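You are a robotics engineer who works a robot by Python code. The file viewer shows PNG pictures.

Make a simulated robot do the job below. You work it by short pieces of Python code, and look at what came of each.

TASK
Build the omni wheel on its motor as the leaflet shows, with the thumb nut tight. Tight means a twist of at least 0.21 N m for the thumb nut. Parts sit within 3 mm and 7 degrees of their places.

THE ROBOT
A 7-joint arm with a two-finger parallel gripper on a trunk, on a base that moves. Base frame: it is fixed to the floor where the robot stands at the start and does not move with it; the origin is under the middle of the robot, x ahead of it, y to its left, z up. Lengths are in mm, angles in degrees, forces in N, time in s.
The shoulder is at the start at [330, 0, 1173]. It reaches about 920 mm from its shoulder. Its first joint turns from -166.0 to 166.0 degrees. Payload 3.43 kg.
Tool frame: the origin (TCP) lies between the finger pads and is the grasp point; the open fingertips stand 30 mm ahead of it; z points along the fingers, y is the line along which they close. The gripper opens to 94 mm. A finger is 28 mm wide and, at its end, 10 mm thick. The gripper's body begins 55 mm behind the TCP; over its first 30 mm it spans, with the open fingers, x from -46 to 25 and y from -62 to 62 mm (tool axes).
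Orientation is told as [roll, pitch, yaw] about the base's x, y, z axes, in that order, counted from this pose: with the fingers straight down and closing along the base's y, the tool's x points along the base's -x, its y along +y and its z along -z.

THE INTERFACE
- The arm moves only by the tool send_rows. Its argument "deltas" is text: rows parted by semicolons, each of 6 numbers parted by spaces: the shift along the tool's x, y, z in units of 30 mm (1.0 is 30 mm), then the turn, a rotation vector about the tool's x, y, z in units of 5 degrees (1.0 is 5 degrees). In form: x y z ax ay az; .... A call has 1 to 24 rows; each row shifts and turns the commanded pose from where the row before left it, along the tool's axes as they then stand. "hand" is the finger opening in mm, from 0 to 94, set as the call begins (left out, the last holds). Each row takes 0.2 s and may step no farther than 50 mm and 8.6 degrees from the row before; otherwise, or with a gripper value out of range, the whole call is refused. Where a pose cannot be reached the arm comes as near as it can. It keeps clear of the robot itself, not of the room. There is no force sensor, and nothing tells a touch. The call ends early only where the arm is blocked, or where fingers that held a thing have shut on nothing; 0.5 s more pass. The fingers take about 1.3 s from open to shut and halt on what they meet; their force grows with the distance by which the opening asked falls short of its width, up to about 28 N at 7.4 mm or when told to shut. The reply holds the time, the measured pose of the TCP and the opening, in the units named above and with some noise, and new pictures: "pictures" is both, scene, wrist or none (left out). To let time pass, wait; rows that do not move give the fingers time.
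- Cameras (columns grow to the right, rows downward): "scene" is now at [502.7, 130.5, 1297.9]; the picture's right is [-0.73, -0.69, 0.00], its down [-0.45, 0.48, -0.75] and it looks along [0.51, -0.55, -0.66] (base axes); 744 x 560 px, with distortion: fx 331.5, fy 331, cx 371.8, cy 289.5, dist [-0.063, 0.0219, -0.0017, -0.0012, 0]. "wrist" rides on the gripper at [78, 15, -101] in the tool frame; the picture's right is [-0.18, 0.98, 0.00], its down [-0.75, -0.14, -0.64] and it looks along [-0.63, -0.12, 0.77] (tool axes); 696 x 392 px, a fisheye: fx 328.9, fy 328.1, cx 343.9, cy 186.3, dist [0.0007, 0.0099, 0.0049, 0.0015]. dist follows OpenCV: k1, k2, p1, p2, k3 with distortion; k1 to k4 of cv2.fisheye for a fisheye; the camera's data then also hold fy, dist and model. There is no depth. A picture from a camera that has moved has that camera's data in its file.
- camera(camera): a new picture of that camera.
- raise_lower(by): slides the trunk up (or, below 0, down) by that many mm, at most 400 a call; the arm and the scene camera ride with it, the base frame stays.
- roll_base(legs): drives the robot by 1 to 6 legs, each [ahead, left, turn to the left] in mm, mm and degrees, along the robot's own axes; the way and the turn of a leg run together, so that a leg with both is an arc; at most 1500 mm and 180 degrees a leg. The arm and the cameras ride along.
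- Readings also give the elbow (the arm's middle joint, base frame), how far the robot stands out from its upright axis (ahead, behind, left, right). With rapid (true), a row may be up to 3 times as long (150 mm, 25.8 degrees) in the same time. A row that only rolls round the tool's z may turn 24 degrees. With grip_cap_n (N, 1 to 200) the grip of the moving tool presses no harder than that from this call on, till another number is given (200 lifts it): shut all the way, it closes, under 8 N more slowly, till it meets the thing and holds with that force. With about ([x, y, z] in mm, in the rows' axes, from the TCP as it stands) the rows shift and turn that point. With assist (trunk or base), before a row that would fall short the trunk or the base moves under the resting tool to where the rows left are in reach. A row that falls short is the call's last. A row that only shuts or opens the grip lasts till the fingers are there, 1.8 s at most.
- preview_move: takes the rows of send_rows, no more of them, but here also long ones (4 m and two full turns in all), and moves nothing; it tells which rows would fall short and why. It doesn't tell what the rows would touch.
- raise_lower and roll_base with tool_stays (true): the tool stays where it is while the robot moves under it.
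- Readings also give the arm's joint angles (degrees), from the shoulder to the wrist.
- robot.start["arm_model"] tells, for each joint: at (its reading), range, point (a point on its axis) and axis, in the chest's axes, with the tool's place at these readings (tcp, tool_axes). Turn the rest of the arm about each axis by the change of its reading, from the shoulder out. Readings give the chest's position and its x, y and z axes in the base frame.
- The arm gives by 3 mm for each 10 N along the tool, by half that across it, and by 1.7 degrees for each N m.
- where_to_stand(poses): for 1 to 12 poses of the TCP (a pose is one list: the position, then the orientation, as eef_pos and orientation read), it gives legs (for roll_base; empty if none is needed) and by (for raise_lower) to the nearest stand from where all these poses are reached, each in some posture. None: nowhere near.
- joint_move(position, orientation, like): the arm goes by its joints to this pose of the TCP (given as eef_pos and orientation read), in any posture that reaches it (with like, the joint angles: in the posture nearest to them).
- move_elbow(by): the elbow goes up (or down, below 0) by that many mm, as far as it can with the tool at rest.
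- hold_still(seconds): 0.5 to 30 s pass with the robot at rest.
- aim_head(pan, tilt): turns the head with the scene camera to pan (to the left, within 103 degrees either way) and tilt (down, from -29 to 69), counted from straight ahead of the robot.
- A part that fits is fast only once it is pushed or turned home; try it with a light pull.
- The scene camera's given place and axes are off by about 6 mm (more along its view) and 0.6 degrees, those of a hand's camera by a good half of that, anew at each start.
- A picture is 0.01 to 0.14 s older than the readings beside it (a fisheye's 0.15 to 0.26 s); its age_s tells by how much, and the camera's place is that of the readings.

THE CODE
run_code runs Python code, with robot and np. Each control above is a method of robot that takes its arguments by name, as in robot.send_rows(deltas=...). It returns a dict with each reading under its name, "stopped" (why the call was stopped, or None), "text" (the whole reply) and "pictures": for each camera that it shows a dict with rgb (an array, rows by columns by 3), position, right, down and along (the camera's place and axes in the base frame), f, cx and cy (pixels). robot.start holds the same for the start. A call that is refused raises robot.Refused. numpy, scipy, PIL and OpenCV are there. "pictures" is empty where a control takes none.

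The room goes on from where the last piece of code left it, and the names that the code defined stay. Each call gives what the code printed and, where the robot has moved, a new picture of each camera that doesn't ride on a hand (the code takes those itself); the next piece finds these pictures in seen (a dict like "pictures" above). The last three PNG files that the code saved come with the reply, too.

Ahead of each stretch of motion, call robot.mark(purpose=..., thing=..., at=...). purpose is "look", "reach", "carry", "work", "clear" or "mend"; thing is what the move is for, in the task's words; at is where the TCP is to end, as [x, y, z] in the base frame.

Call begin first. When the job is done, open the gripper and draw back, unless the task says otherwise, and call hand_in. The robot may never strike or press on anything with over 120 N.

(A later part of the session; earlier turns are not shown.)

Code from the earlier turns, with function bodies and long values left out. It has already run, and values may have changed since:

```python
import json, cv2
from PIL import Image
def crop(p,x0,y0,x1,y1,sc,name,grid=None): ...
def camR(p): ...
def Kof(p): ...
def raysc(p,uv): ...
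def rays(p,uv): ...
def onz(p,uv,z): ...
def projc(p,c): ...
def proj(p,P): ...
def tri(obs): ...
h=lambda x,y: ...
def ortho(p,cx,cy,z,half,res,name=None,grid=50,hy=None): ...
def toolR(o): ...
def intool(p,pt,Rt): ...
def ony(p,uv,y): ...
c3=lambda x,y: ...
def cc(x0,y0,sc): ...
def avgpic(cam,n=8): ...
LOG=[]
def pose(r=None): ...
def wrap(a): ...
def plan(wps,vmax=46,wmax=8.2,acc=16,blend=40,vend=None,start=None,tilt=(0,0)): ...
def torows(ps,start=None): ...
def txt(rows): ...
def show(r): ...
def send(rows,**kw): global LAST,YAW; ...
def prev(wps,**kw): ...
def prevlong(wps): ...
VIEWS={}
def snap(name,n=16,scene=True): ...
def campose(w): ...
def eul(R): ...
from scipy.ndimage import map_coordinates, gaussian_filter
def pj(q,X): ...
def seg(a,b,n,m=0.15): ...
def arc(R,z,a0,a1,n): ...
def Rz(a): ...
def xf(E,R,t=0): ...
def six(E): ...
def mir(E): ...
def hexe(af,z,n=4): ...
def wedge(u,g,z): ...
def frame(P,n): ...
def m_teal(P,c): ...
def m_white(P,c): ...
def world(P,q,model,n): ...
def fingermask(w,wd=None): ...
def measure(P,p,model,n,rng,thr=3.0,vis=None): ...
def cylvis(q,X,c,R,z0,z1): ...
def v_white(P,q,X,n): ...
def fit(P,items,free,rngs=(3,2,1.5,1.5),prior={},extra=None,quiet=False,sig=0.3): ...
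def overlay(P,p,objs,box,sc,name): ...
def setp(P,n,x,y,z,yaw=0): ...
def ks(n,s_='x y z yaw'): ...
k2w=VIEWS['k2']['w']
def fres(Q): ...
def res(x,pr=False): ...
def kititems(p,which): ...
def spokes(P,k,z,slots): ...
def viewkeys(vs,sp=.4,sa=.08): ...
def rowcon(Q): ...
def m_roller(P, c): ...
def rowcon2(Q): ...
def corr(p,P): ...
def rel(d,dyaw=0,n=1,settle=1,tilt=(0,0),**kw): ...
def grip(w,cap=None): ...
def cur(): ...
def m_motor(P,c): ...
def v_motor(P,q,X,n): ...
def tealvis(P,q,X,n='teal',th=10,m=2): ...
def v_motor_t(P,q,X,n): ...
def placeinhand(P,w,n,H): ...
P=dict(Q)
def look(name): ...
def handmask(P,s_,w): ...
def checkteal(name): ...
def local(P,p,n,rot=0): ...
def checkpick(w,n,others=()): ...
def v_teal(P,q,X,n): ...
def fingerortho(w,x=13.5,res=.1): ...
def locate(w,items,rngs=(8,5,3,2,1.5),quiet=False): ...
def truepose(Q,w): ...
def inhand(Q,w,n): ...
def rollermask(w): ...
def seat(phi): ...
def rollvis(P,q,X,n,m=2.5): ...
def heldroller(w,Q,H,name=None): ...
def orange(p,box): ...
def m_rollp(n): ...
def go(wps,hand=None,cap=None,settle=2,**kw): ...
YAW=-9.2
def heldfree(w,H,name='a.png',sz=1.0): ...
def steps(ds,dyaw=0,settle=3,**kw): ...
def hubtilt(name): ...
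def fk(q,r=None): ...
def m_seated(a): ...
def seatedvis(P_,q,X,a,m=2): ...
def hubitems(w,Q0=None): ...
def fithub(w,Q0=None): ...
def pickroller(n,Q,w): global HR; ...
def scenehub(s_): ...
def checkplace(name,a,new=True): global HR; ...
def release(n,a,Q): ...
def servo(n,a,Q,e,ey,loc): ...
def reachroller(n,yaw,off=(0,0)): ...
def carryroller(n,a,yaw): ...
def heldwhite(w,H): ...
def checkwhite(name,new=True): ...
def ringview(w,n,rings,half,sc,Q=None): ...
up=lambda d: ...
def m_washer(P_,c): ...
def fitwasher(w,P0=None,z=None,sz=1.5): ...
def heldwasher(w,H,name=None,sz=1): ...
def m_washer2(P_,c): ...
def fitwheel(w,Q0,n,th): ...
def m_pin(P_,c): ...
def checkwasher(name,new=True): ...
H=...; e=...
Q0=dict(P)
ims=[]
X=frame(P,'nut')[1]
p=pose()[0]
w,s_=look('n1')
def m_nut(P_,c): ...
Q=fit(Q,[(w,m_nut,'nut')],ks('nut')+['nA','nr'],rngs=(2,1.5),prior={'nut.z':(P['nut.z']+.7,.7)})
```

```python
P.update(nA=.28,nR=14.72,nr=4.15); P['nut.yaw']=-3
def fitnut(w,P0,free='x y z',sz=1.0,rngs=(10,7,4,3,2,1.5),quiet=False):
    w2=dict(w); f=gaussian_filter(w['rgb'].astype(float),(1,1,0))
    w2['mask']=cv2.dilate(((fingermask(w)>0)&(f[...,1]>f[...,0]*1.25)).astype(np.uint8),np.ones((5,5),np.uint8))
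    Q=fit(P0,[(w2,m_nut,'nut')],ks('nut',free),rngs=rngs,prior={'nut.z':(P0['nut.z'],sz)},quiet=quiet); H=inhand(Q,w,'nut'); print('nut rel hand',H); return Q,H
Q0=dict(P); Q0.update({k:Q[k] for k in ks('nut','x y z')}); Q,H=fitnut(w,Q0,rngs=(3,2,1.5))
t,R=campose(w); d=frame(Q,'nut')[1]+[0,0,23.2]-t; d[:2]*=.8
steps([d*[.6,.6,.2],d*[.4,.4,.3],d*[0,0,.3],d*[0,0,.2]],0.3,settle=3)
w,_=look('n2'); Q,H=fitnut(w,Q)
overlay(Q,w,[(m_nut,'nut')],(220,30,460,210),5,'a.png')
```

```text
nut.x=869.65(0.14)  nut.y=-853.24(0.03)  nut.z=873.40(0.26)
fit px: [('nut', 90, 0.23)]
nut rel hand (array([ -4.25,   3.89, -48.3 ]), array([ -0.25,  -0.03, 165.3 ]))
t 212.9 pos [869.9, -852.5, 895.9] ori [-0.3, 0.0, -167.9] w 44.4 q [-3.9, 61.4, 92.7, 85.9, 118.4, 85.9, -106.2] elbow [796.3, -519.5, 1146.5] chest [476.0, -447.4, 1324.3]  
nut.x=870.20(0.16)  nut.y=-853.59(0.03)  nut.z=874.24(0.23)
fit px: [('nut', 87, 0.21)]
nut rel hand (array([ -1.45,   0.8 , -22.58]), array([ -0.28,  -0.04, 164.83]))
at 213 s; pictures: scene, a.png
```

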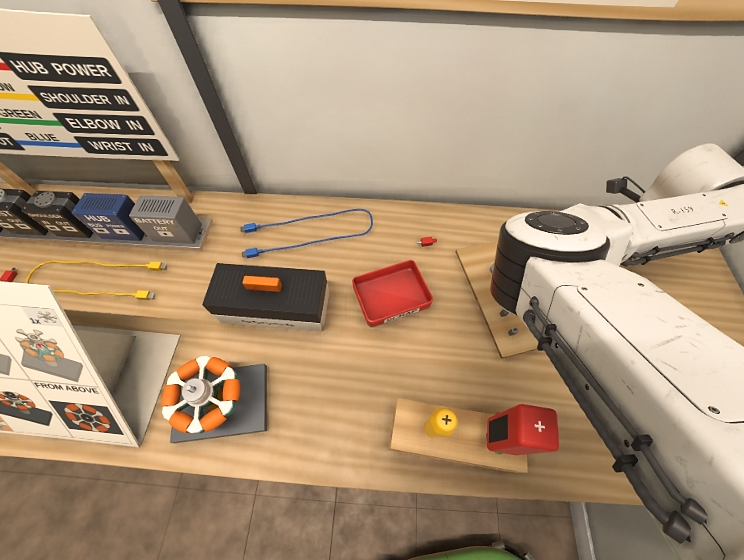

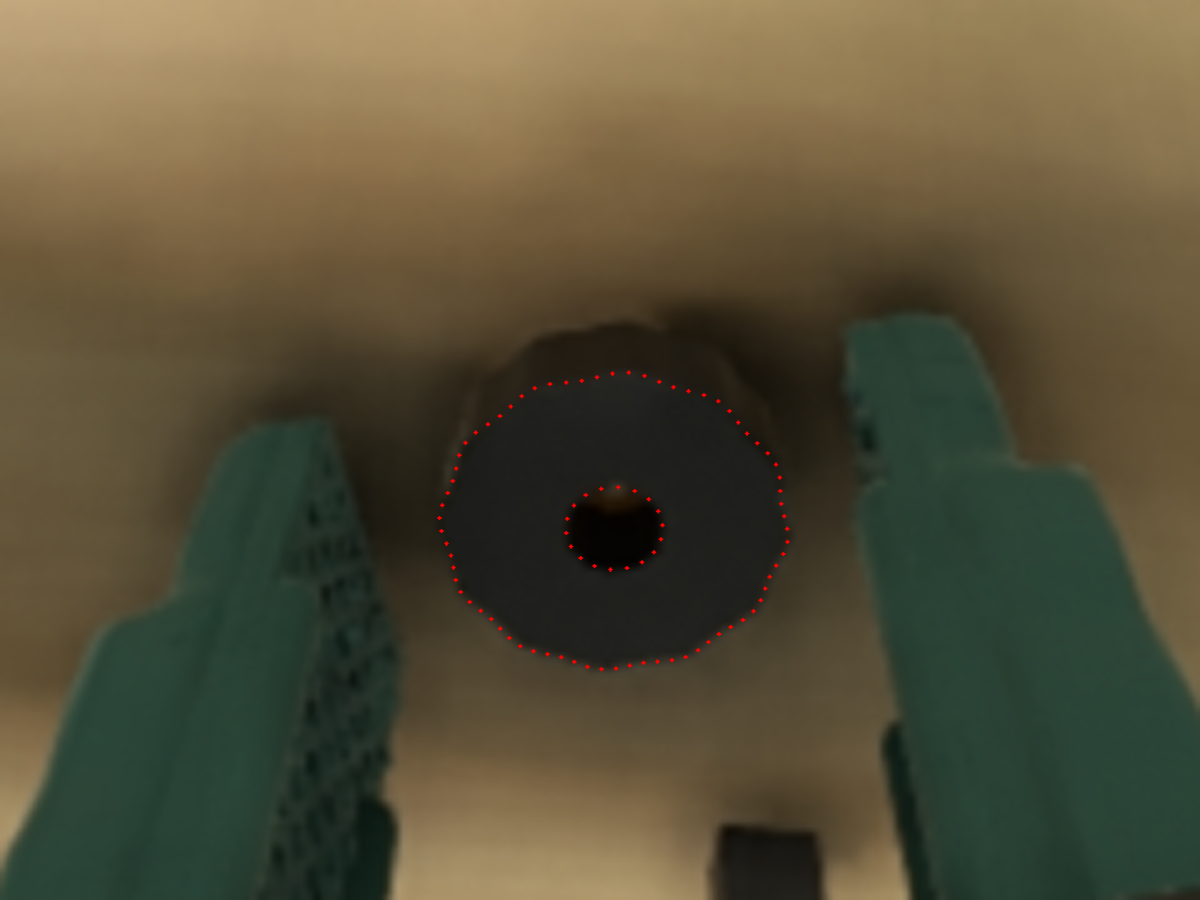

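```python
print('FK step',fk(LOG[-1]['joint angles'],LOG[-1])[-1]-fk(LOG[-2]['joint angles'],LOG[-2])[-1])
P.update(nR=14.92,nr=4.2); Q.update(nR=14.92,nr=4.2)
Q,H=fitnut(w,Q,sz=3,rngs=(2,1.5))
d=Rz(192)@(H[0]-[1.5,0,-23.2]); print(d)
steps([d*.85],settle=2)
w,_=look('n3'); Q,H=fitnut(w,Q,sz=3)
assert abs(H[0][0]-1.5)<1.1 and abs(H[0][1])<1.8 and -25<H[0][2]<-21.3
grip(0,cap=20)
w,_=look('n4'); Q,HN=fitnut(w,Q,sz=.7)
overlay(Q,w,[(m_nut,'nut')],(260,50,420,200),6,'a.png')
```

```text
FK step [  3.88  -3.17 -25.01]
nut.x=869.22(0.16)  nut.y=-853.61(0.03)  nut.z=872.63(0.23)
fit px: [('nut', 87, 0.2)]
nut rel hand (array([ -0.49,   0.62, -24.19]), array([ -0.28,  -0.04, 164.83]))
[ 2.08 -0.19 -0.99]
t 213.6 pos [870.6, -852.5, 895.9] ori [-0.3, 0.0, -167.9] w 44.4 q [-3.8, 61.4, 92.7, 85.6, 118.3, 85.8, -106.0] elbow [796.3, -519.5, 1146.5] chest [476.0, -447.4, 1324.3]  
nut.x=869.26(0.16)  nut.y=-852.56(0.03)  nut.z=873.04(0.23)
fit px: [('nut', 84, 0.24)]
nut rel hand (array([  0.37,   0.09, -23.51]), array([ -0.31,  -0.13, 164.77]))
Traceback (most recent call last):
  File "code81", line 8, in <module>
    assert abs(H[0][0]-1.5)<1.1 and abs(H[0][1])<1.8 and -25<H[0][2]<-21.3
           ^^^^^^^^^^^^^^^^^^^^^^^^^^^^^^^^^^^^^^^^^^^^^^^^^^^^^^^^^^^^^^^
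AssertionError
at 214 s; pictures: scene
```

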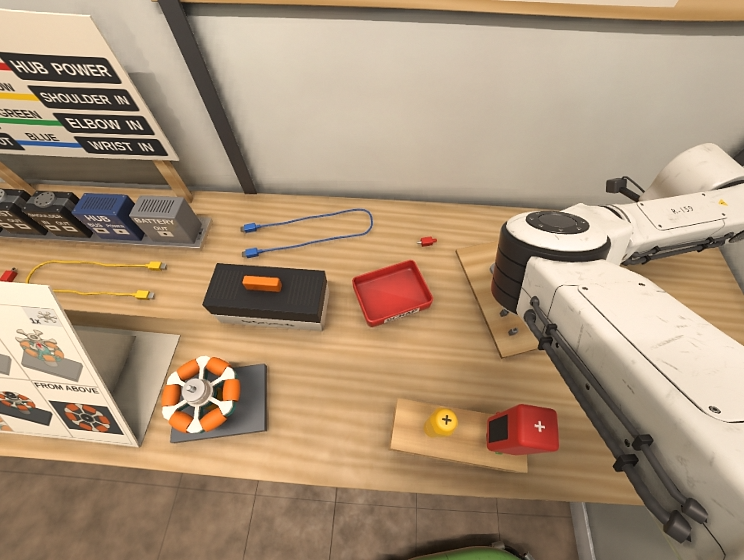

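```python
steps([Rz(192)@[-1.0,0,0]],settle=1)
grip(0,cap=20)
w,_=look('n4'); Q,HN=fitnut(w,Q,sz=.7)
Image.fromarray(ringview(w,'nut',[(15,0),(15,-10),(4.2,0)],55,6,Q)).save('a.png')
```

```text
t 214.3 pos [870.9, -852.7, 894.3] ori [-0.3, 0.0, -167.9] w 44.4 q [-3.7, 61.4, 92.7, 85.3, 118.4, 85.6, -105.8] elbow [793.2, -522.6, 1141.6] chest [476.0, -447.4, 1324.4]  
t 216.0 pos [870.9, -852.7, 894.7] ori [-0.3, 0.0, -167.9] w 28.3 q [-3.7, 61.4, 92.7, 85.4, 118.3, 85.7, -105.8] elbow [793.3, -523.3, 1145.0] chest [476.0, -447.4, 1324.4]  
nut.x=866.99(0.24)  nut.y=-854.18(0.04)  nut.z=871.32(0.33)
fit px: [('nut', 54, 0.24)]
nut rel hand (array([  1.92,  -0.11, -23.11]), array([ -0.39,  -0.06, 164.75]))
at 216 s; pictures: scene, a.png
```

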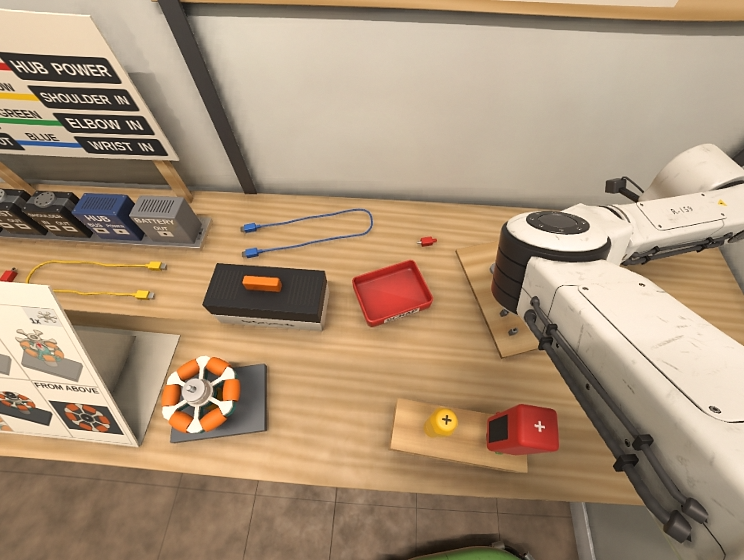

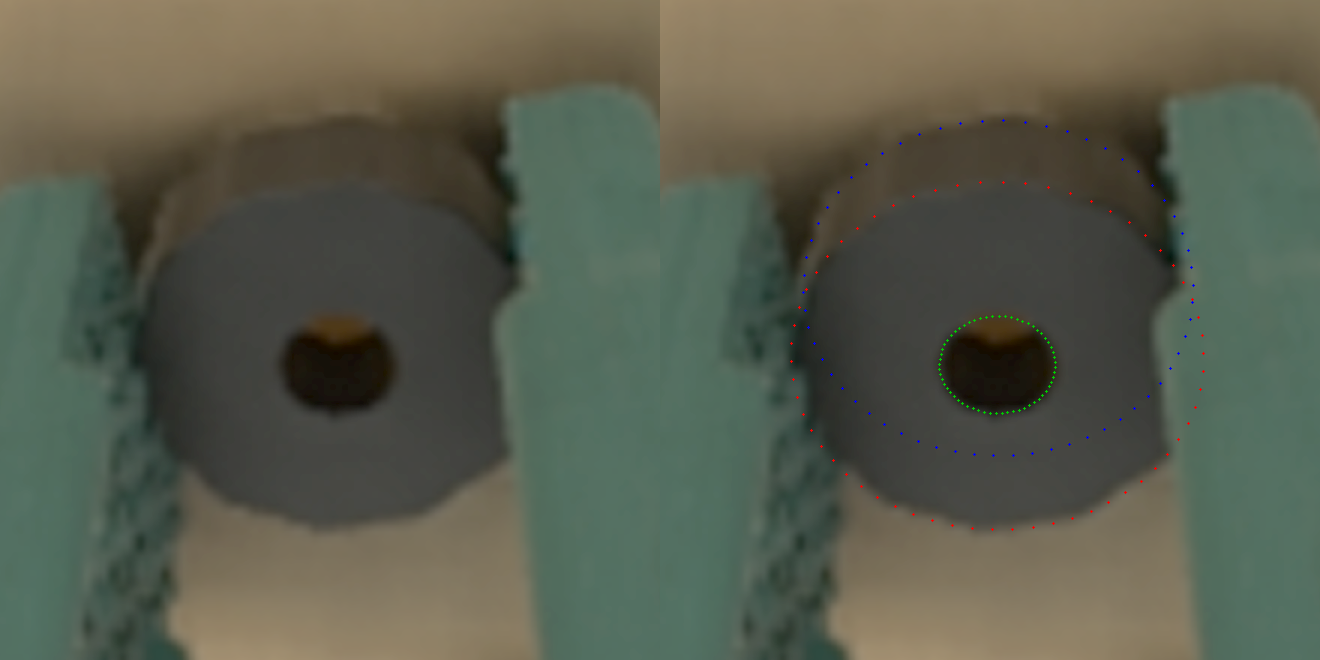

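```python
HN=(np.array([1.65,0,-22.65]),np.array([0,0,165.]))
robot.mark(purpose='carry',thing='thumb nut',at=[845,-88,1000])
x,y=pose()[0][:2]; yw=192
go([[x,y+10,985,YAW],[858,-450,1022,yw],[845.4,-88,1033,yw],[845.4,-88,1009,yw]],blend=40,acc=14,vend=12,settle=3)
def fitwheel(w,Q0,n,th):
    c=(Q0[n+'.x'],Q0[n+'.y']); z=Q0[n+'.z']
    def vis(P_,q,X,nm):
        cc_=(P_[nm+'.x'],P_[nm+'.y']); r_=np.hypot(X[:,0]-cc_[0],X[:,1]-cc_[1])
        ok=v_white(P_,q,X,nm)&cylvis(q,X,c,17,z-th,z+.5)&((r_<35)|(r_>53.5))&(r_>20)&cylvis(q,X,cc_,18,P_[nm+'.z']+13,P_[nm+'.z']+18)
        return ok
    def mk(a):
        def mod(P_,c_):
            R=Rz(a+90); t=Rz(a)@[44,0,-8.25]; return xf(m_roller(P_,R.T@(c_-t)),R,t)[:24]
        return mod
    def vis2(P_,q,X,nm):
        cc_=(P_[nm+'.x'],P_[nm+'.y']); return cylvis(q,X,c,17,z-th,z+.5)&cylvis(q,X,cc_,19,P_[nm+'.z'],P_[nm+'.z']+18)&tealvis(P_,q,X,'white',14,1.)
    it=[(w,m_white,'white',vis)]+[(w,mk(a),'white',vis2) for a in range(30,360,60)]; pr={'white.yaw':(P['white.yaw'],2),'white.z':(937.6,2)}
    Q=dict(Q0); Q.update({k:v for k,v in P.items() if k.startswith('white.')})
    o=Rz(eul(campose(w)[1])[2])@[1.55,0,0]; Q['white.x']=845.4+o[0]; Q['white.y']=-88.2+o[1]
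    Q=fit(Q,it,ks('white','x y z'),rngs=(8,6,4),prior=pr,quiet=True,sig=1.5)
    Q=fit(Q,it,ks('white'),rngs=(4,3,2,1.5),prior=pr); return Q,it
def checknut(name,new=True):
    w=look(name)[0] if new else VIEWS[name]['w']
    Q0=dict(P); placeinhand(Q0,w,'nut',HN); Qn,H=fitnut(w,Q0,sz=.1,rngs=(3,2,1.5),quiet=True); Q,it=fitwheel(w,Q0,'nut',10)
    e=frame(Q,'nut')[1]-frame(Q,'white')[1]; print('>>> nut-white',e,'bottom over pin top %.1f, over washer %.1f'%(e[2]-10-31.7,e[2]-10-17.3))
    overlay(Q,w,[(m_white,'white'),(m_nut,'nut'),(m_pin,'white')]+[(i[1],i[2]) for i in it[1:]],(200,0,500,220),4,'a.png')
    crop((255*(w['rgb']/255.)**.6).astype(np.uint8),260,50,420,200,6,'b.png')
    return Q,e,H
Q,e,H=checknut('n5')
```

```text
t 220.9 pos [846.1, -88.5, 1008.8] ori [0.1, 0.2, -167.9] w 28.3 q [-101.8, 80.1, 99.4, 108.2, 102.4, 84.2, -30.2] elbow [502.0, -80.6, 1252.3] chest [475.8, -447.5, 1324.3]  
t 221.2 pos [846.1, -88.6, 1008.9] ori [0.1, 0.2, -167.9] w 28.3 q [-101.8, 80.1, 99.3, 108.2, 102.4, 84.2, -30.2] elbow [502.0, -80.6, 1252.3] chest [475.8, -447.5, 1324.3]  
   rows 22 err [ 0.7 -0.6 -0.1] 0.1
nut rel hand (array([  1.58,   0.07, -22.76]), array([ -0.,  -0., 165.]))
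white.x=843.61(0.04)  white.y=-87.01(0.03)  white.z=938.19(0.09)  white.yaw=-12.06(0.06)
fit px: [('white', 61, 0.21), ('white', 15, 0.89), ('white', 21, 0.36), ('white', 2, 0.68), ('white', 12, 0.37), ('white', 23, 0.21)]
>>> nut-white [-0.84 -0.2  48.32] bottom over pin top 6.6, over washer 21.0
at 221 s; pictures: scene, a.png, b.png
```

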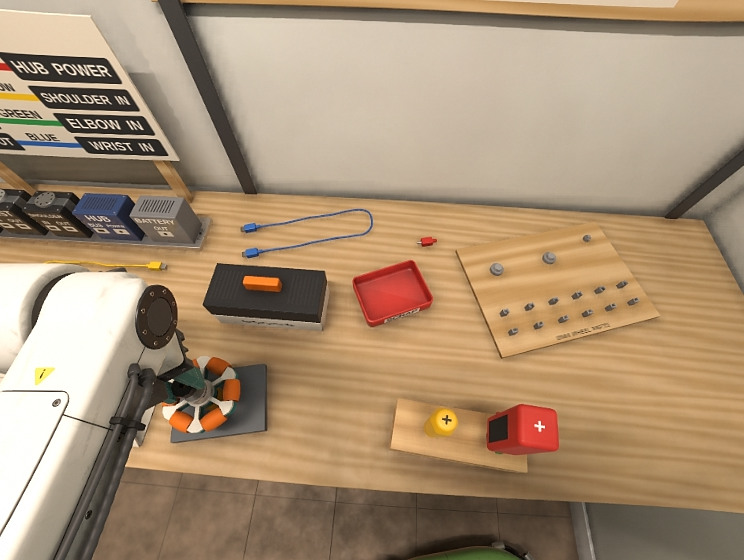

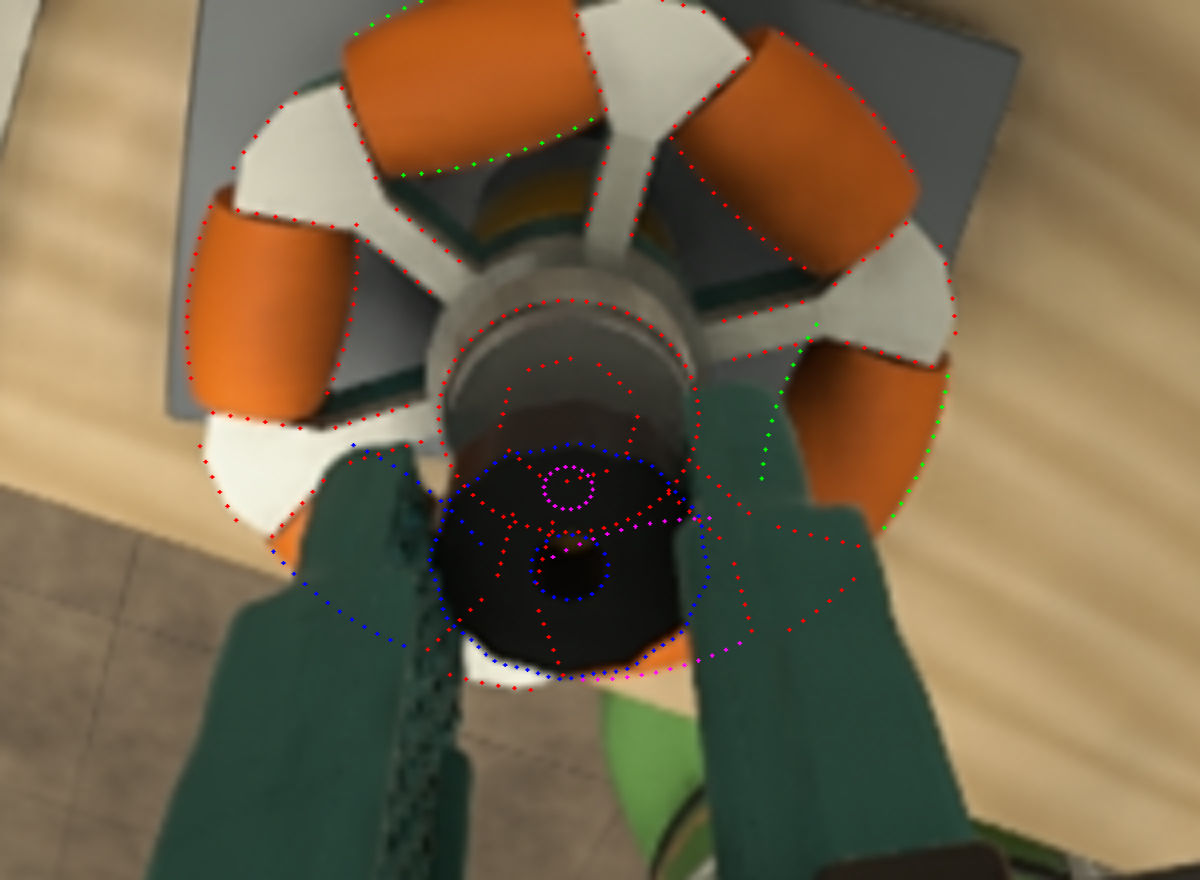

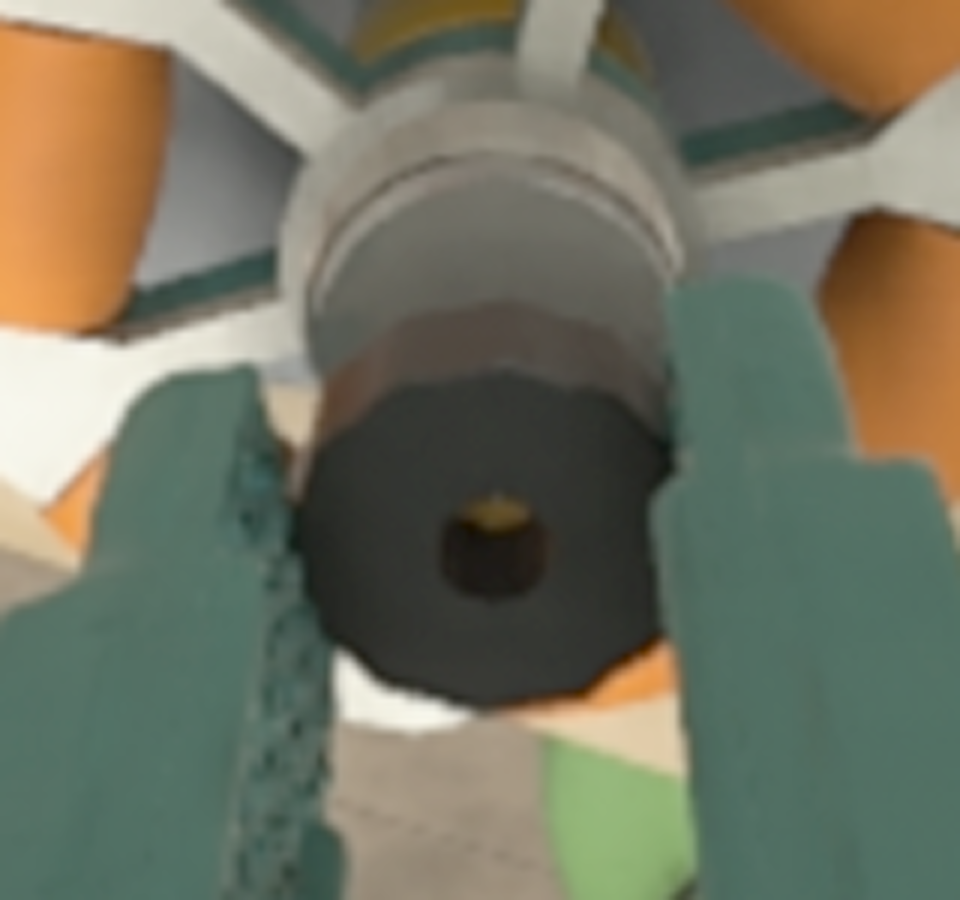

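```python
import inspect
print(pose())
Q,e,H=checknut('n6')
print(HN)
```

```text
(array([ 846.1,  -88.6, 1008.9]), array([[ 0.98,  0.21,  0.  ],
       [ 0.21, -0.98, -0.  ],
       [ 0.  ,  0.  , -1.  ]]))
nut rel hand (array([  1.56,   0.08, -22.76]), array([ -0.,  -0., 165.]))
white.x=843.61(0.04)  white.y=-87.01(0.03)  white.z=938.17(0.09)  white.yaw=-12.06(0.06)
fit px: [('white', 61, 0.18), ('white', 15, 0.94), ('white', 21, 0.37), ('white', 2, 0.72), ('white', 12, 0.38), ('white', 23, 0.18)]
>>> nut-white [-0.85 -0.2  48.34] bottom over pin top 6.6, over washer 21.0
(array([  1.65,   0.  , -22.65]), array([  0.,   0., 165.]))
at 221 s; pictures: a.png, b.png
```

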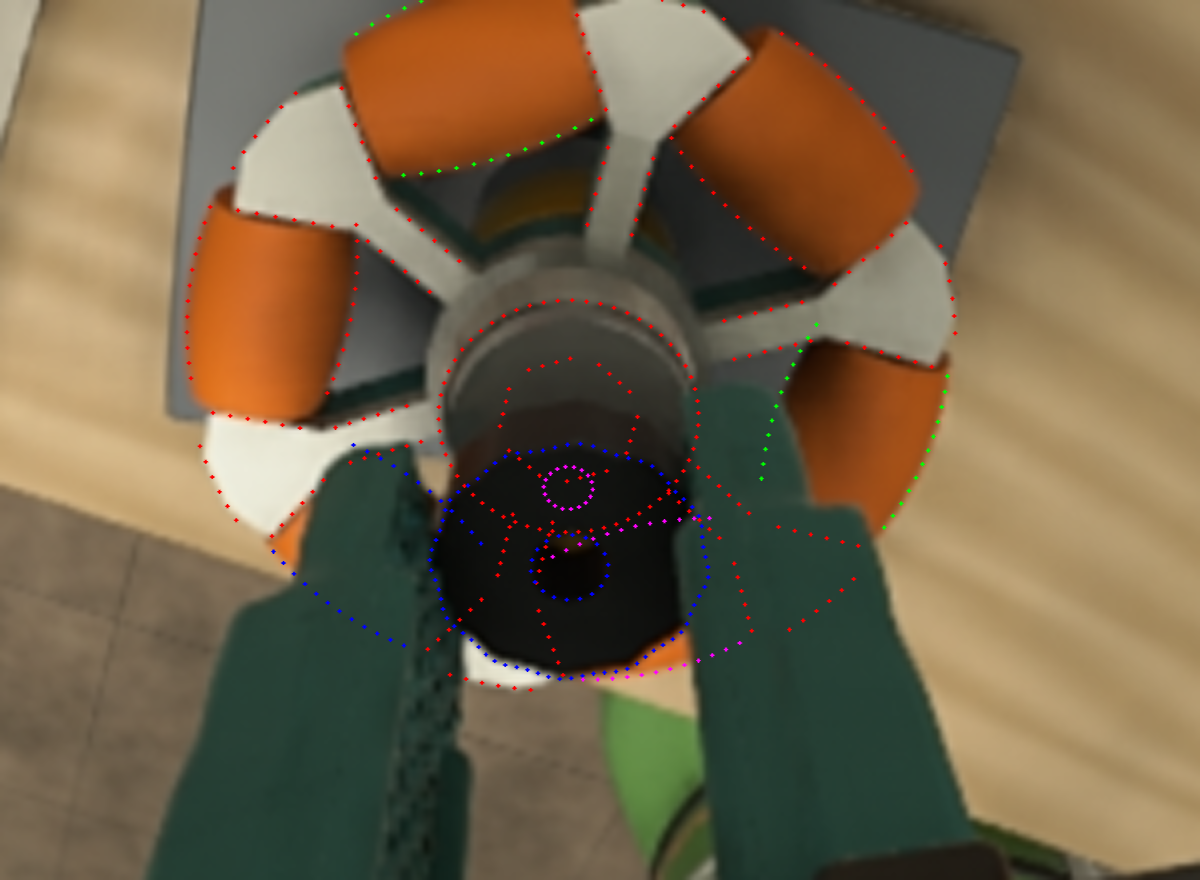

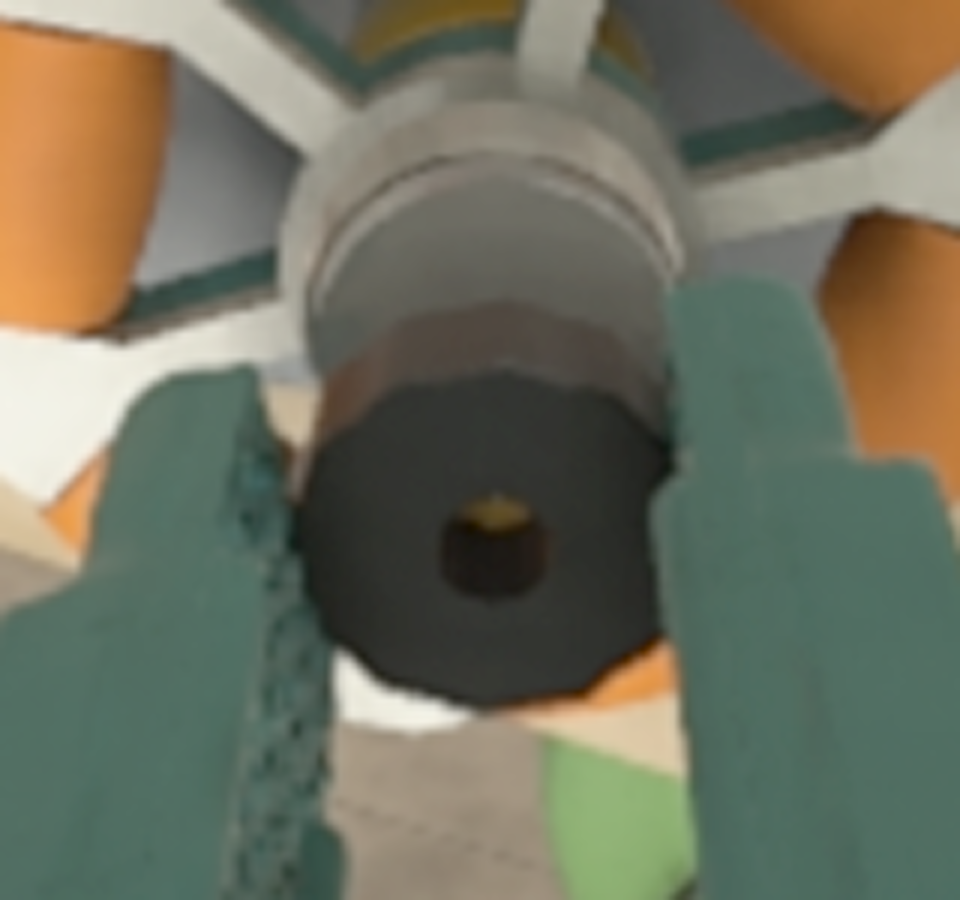

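```python
robot.mark(purpose='carry',thing='thumb nut',at=[846.5,-88.4,1001])
steps([(0.6,0.15,-3),(0,0,-2.2)])
Q,e,H=checknut('n7')
s_=VIEWS['n7']['s']; crop(s_,150,340,280,450,8,'c.png')
```

```text
t 222.3 pos [846.6, -88.4, 1002.7] ori [0.1, 0.2, -167.9] w 28.3 q [-101.5, 79.7, 99.9, 107.7, 102.9, 83.8, -30.1] elbow [505.2, -85.3, 1253.7] chest [475.8, -447.6, 1324.3]  
nut rel hand (array([  1.53,   0.03, -22.74]), array([  0.,  -0., 165.]))
white.x=844.44(0.04)  white.y=-88.04(0.03)  white.z=936.97(0.09)  white.yaw=-12.09(0.07)
fit px: [('white', 54, 0.2), ('white', 17, 0.69), ('white', 21, 0.39), ('white', 8, 0.6), ('white', 10, 0.34), ('white', 23, 0.16)]
>>> nut-white [ 0.52 -0.19 42.47] bottom over pin top 0.8, over washer 15.2
at 222 s; pictures: scene, a.png, b.png, c.png
```

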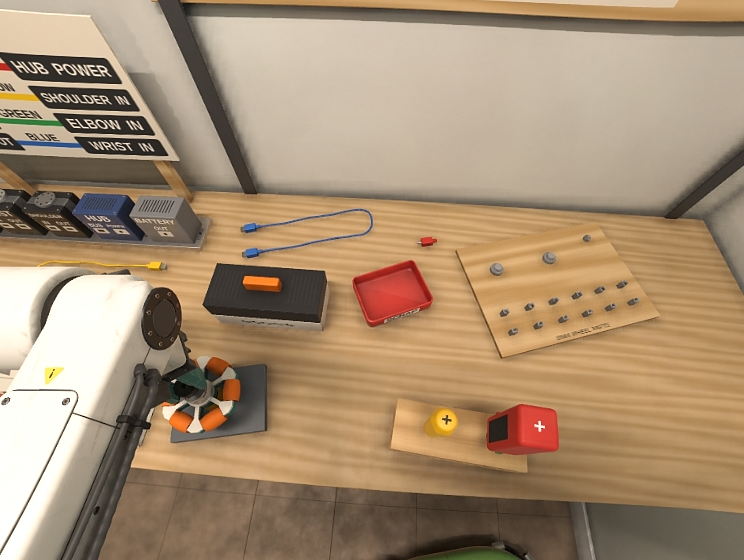

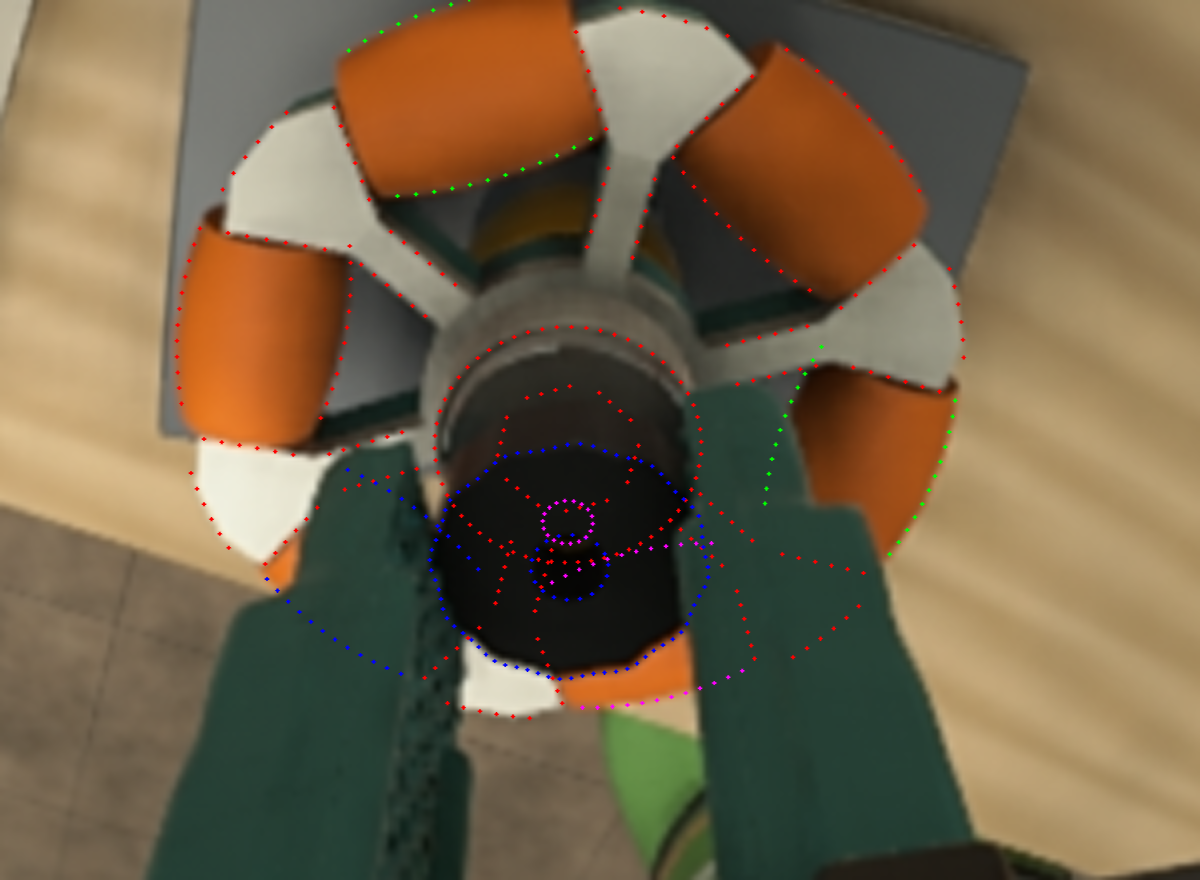

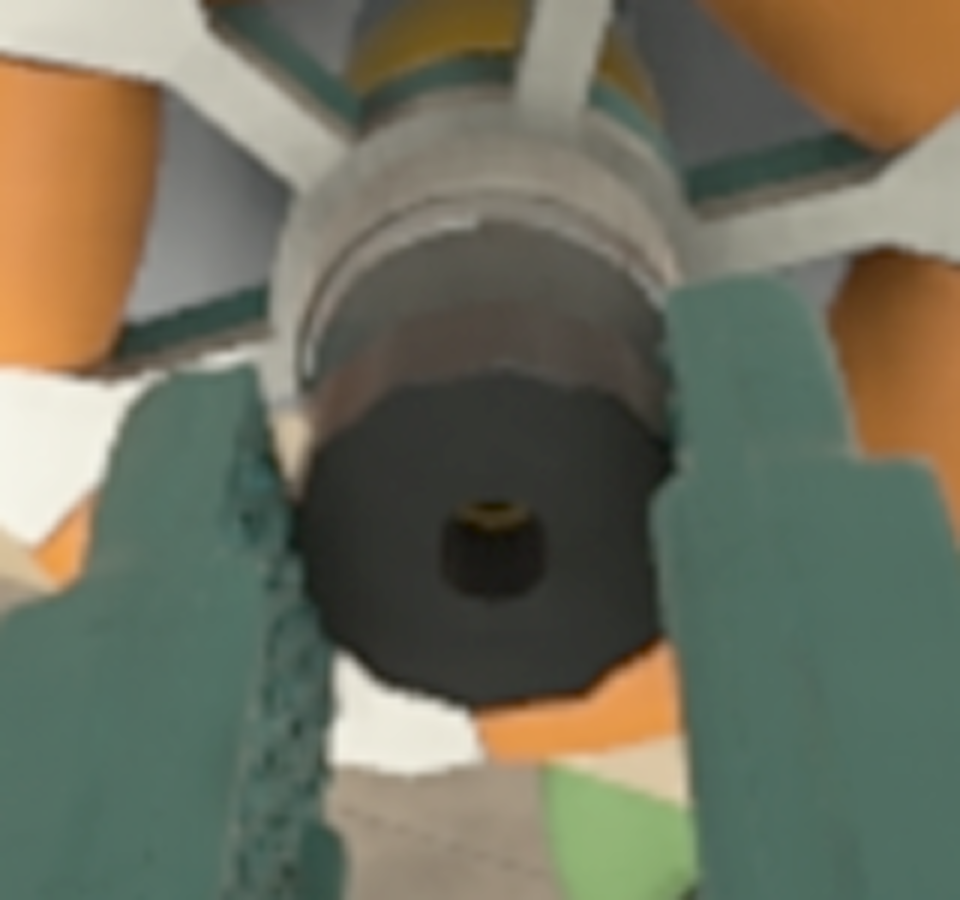

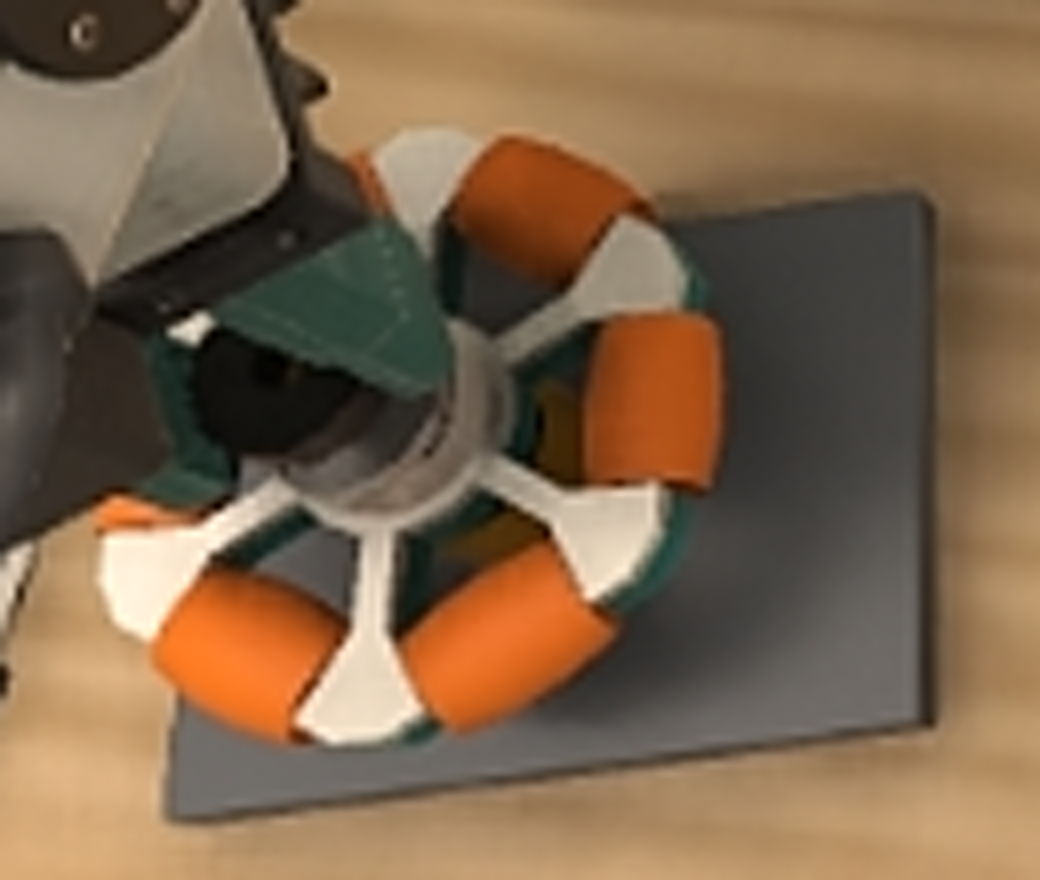

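```python
robot.mark(purpose='carry',thing='thumb nut',at=[846,-88.3,997])
steps([(-0.4,0.15,-1.0),(0,0,-1.5),(0,0,-1.5),(0,0,-1.5)])
Q,e,H=checknut('n8')
s_=VIEWS['n8']['s']; crop(s_,150,340,280,450,8,'c.png')
```

```text
t 223.8 pos [846.1, -88.0, 997.4] ori [0.0, 0.3, -167.9] w 28.3 q [-101.5, 79.3, 100.4, 107.5, 103.5, 83.4, -30.0] elbow [501.5, -83.4, 1251.1] chest [475.8, -447.5, 1324.3]  
nut rel hand (array([  1.44,   0.04, -22.77]), array([ -0.,  -0., 165.]))
white.x=844.71(0.04)  white.y=-88.51(0.03)  white.z=938.91(0.08)  white.yaw=-12.07(0.07)
fit px: [('white', 56, 0.21), ('white', 17, 0.94), ('white', 21, 0.4), ('white', 8, 0.46), ('white', 10, 0.21), ('white', 22, 0.18)]
>>> nut-white [-0.05 -0.18 37.39] bottom over pin top -4.3, over washer 10.1
at 224 s; pictures: scene, a.png, b.png, c.png
```

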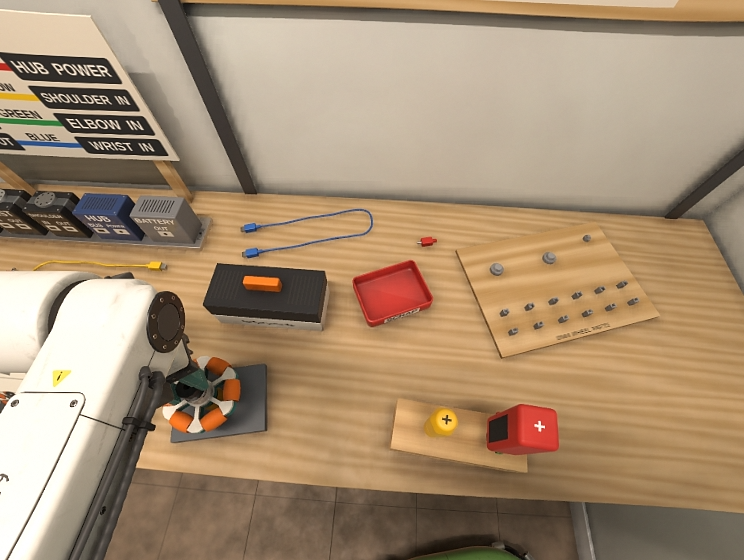

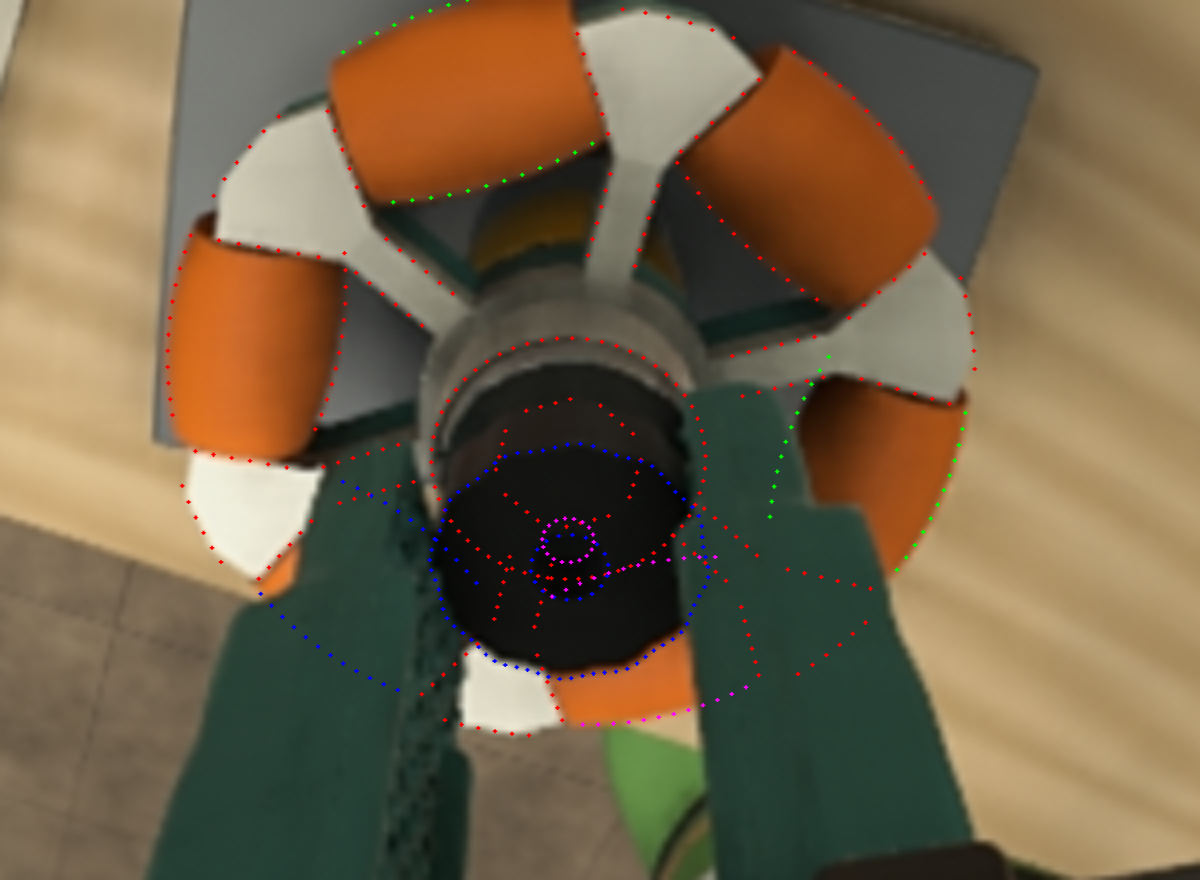

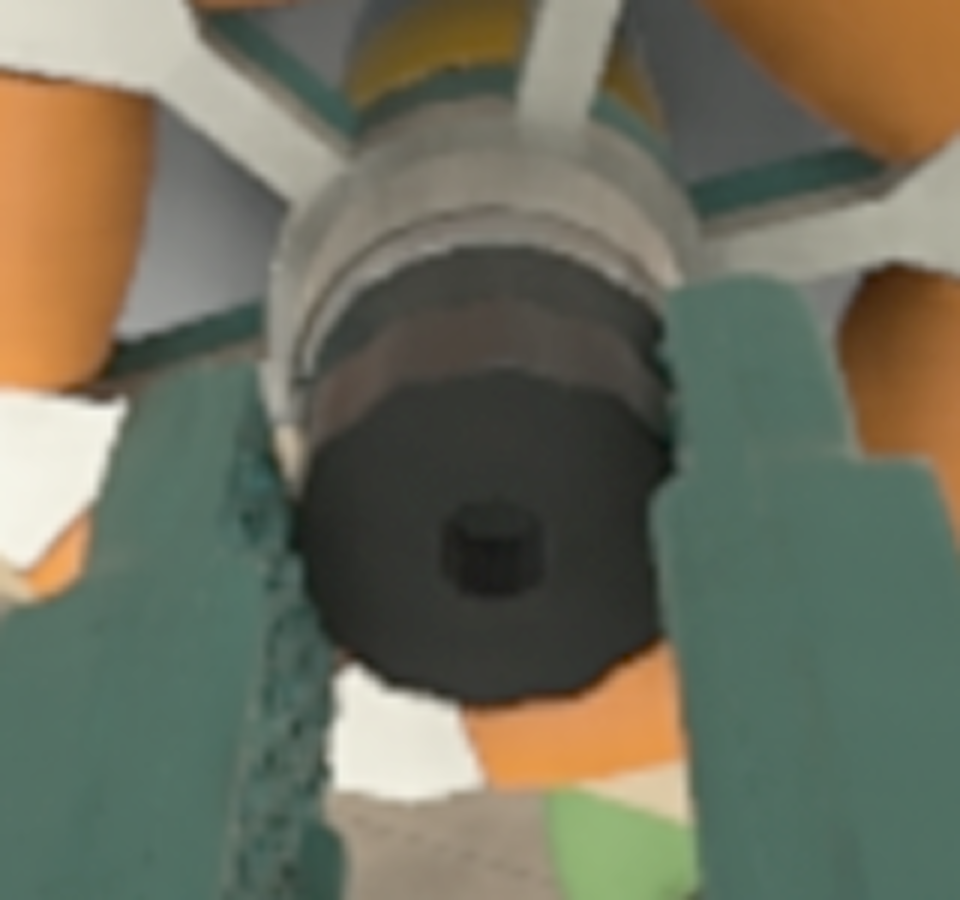

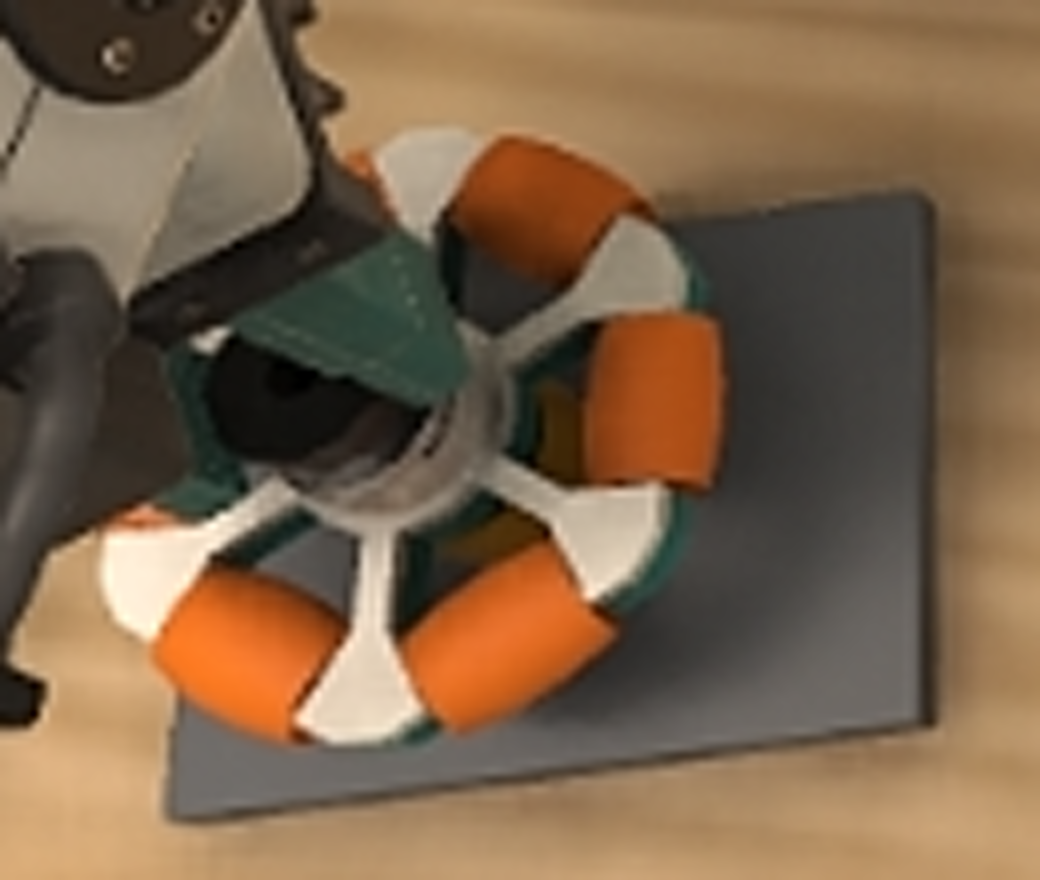

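```python
robot.mark(purpose='carry',thing='thumb nut',at=[846,-88.2,993])
steps([(0,0.1,-1.5),(0,0,-1.5),(0,0,-1.5)])
Q,e,H=checknut('n9')
s_=VIEWS['n9']['s']; crop(s_,150,340,280,450,8,'c.png')
```

```text
t 225.1 pos [846.1, -88.0, 997.3] ori [0.0, 0.3, -167.9] w 28.3 q [-101.5, 79.3, 100.4, 107.5, 103.5, 83.3, -30.0] elbow [501.5, -83.4, 1251.1] chest [475.4, -447.8, 1324.5]  
nut rel hand (array([  1.41,  -0.02, -22.75]), array([ -0.,  -0., 165.]))
white.x=844.72(0.04)  white.y=-88.54(0.03)  white.z=938.96(0.08)  white.yaw=-12.12(0.07)
fit px: [('white', 56, 0.2), ('white', 17, 0.91), ('white', 21, 0.4), ('white', 8, 0.58), ('white', 10, 0.38), ('white', 22, 0.19)]
>>> nut-white [-0.05 -0.16 37.34] bottom over pin top -4.4, over washer 10.0
at 225 s; pictures: scene, a.png, b.png, c.png
```

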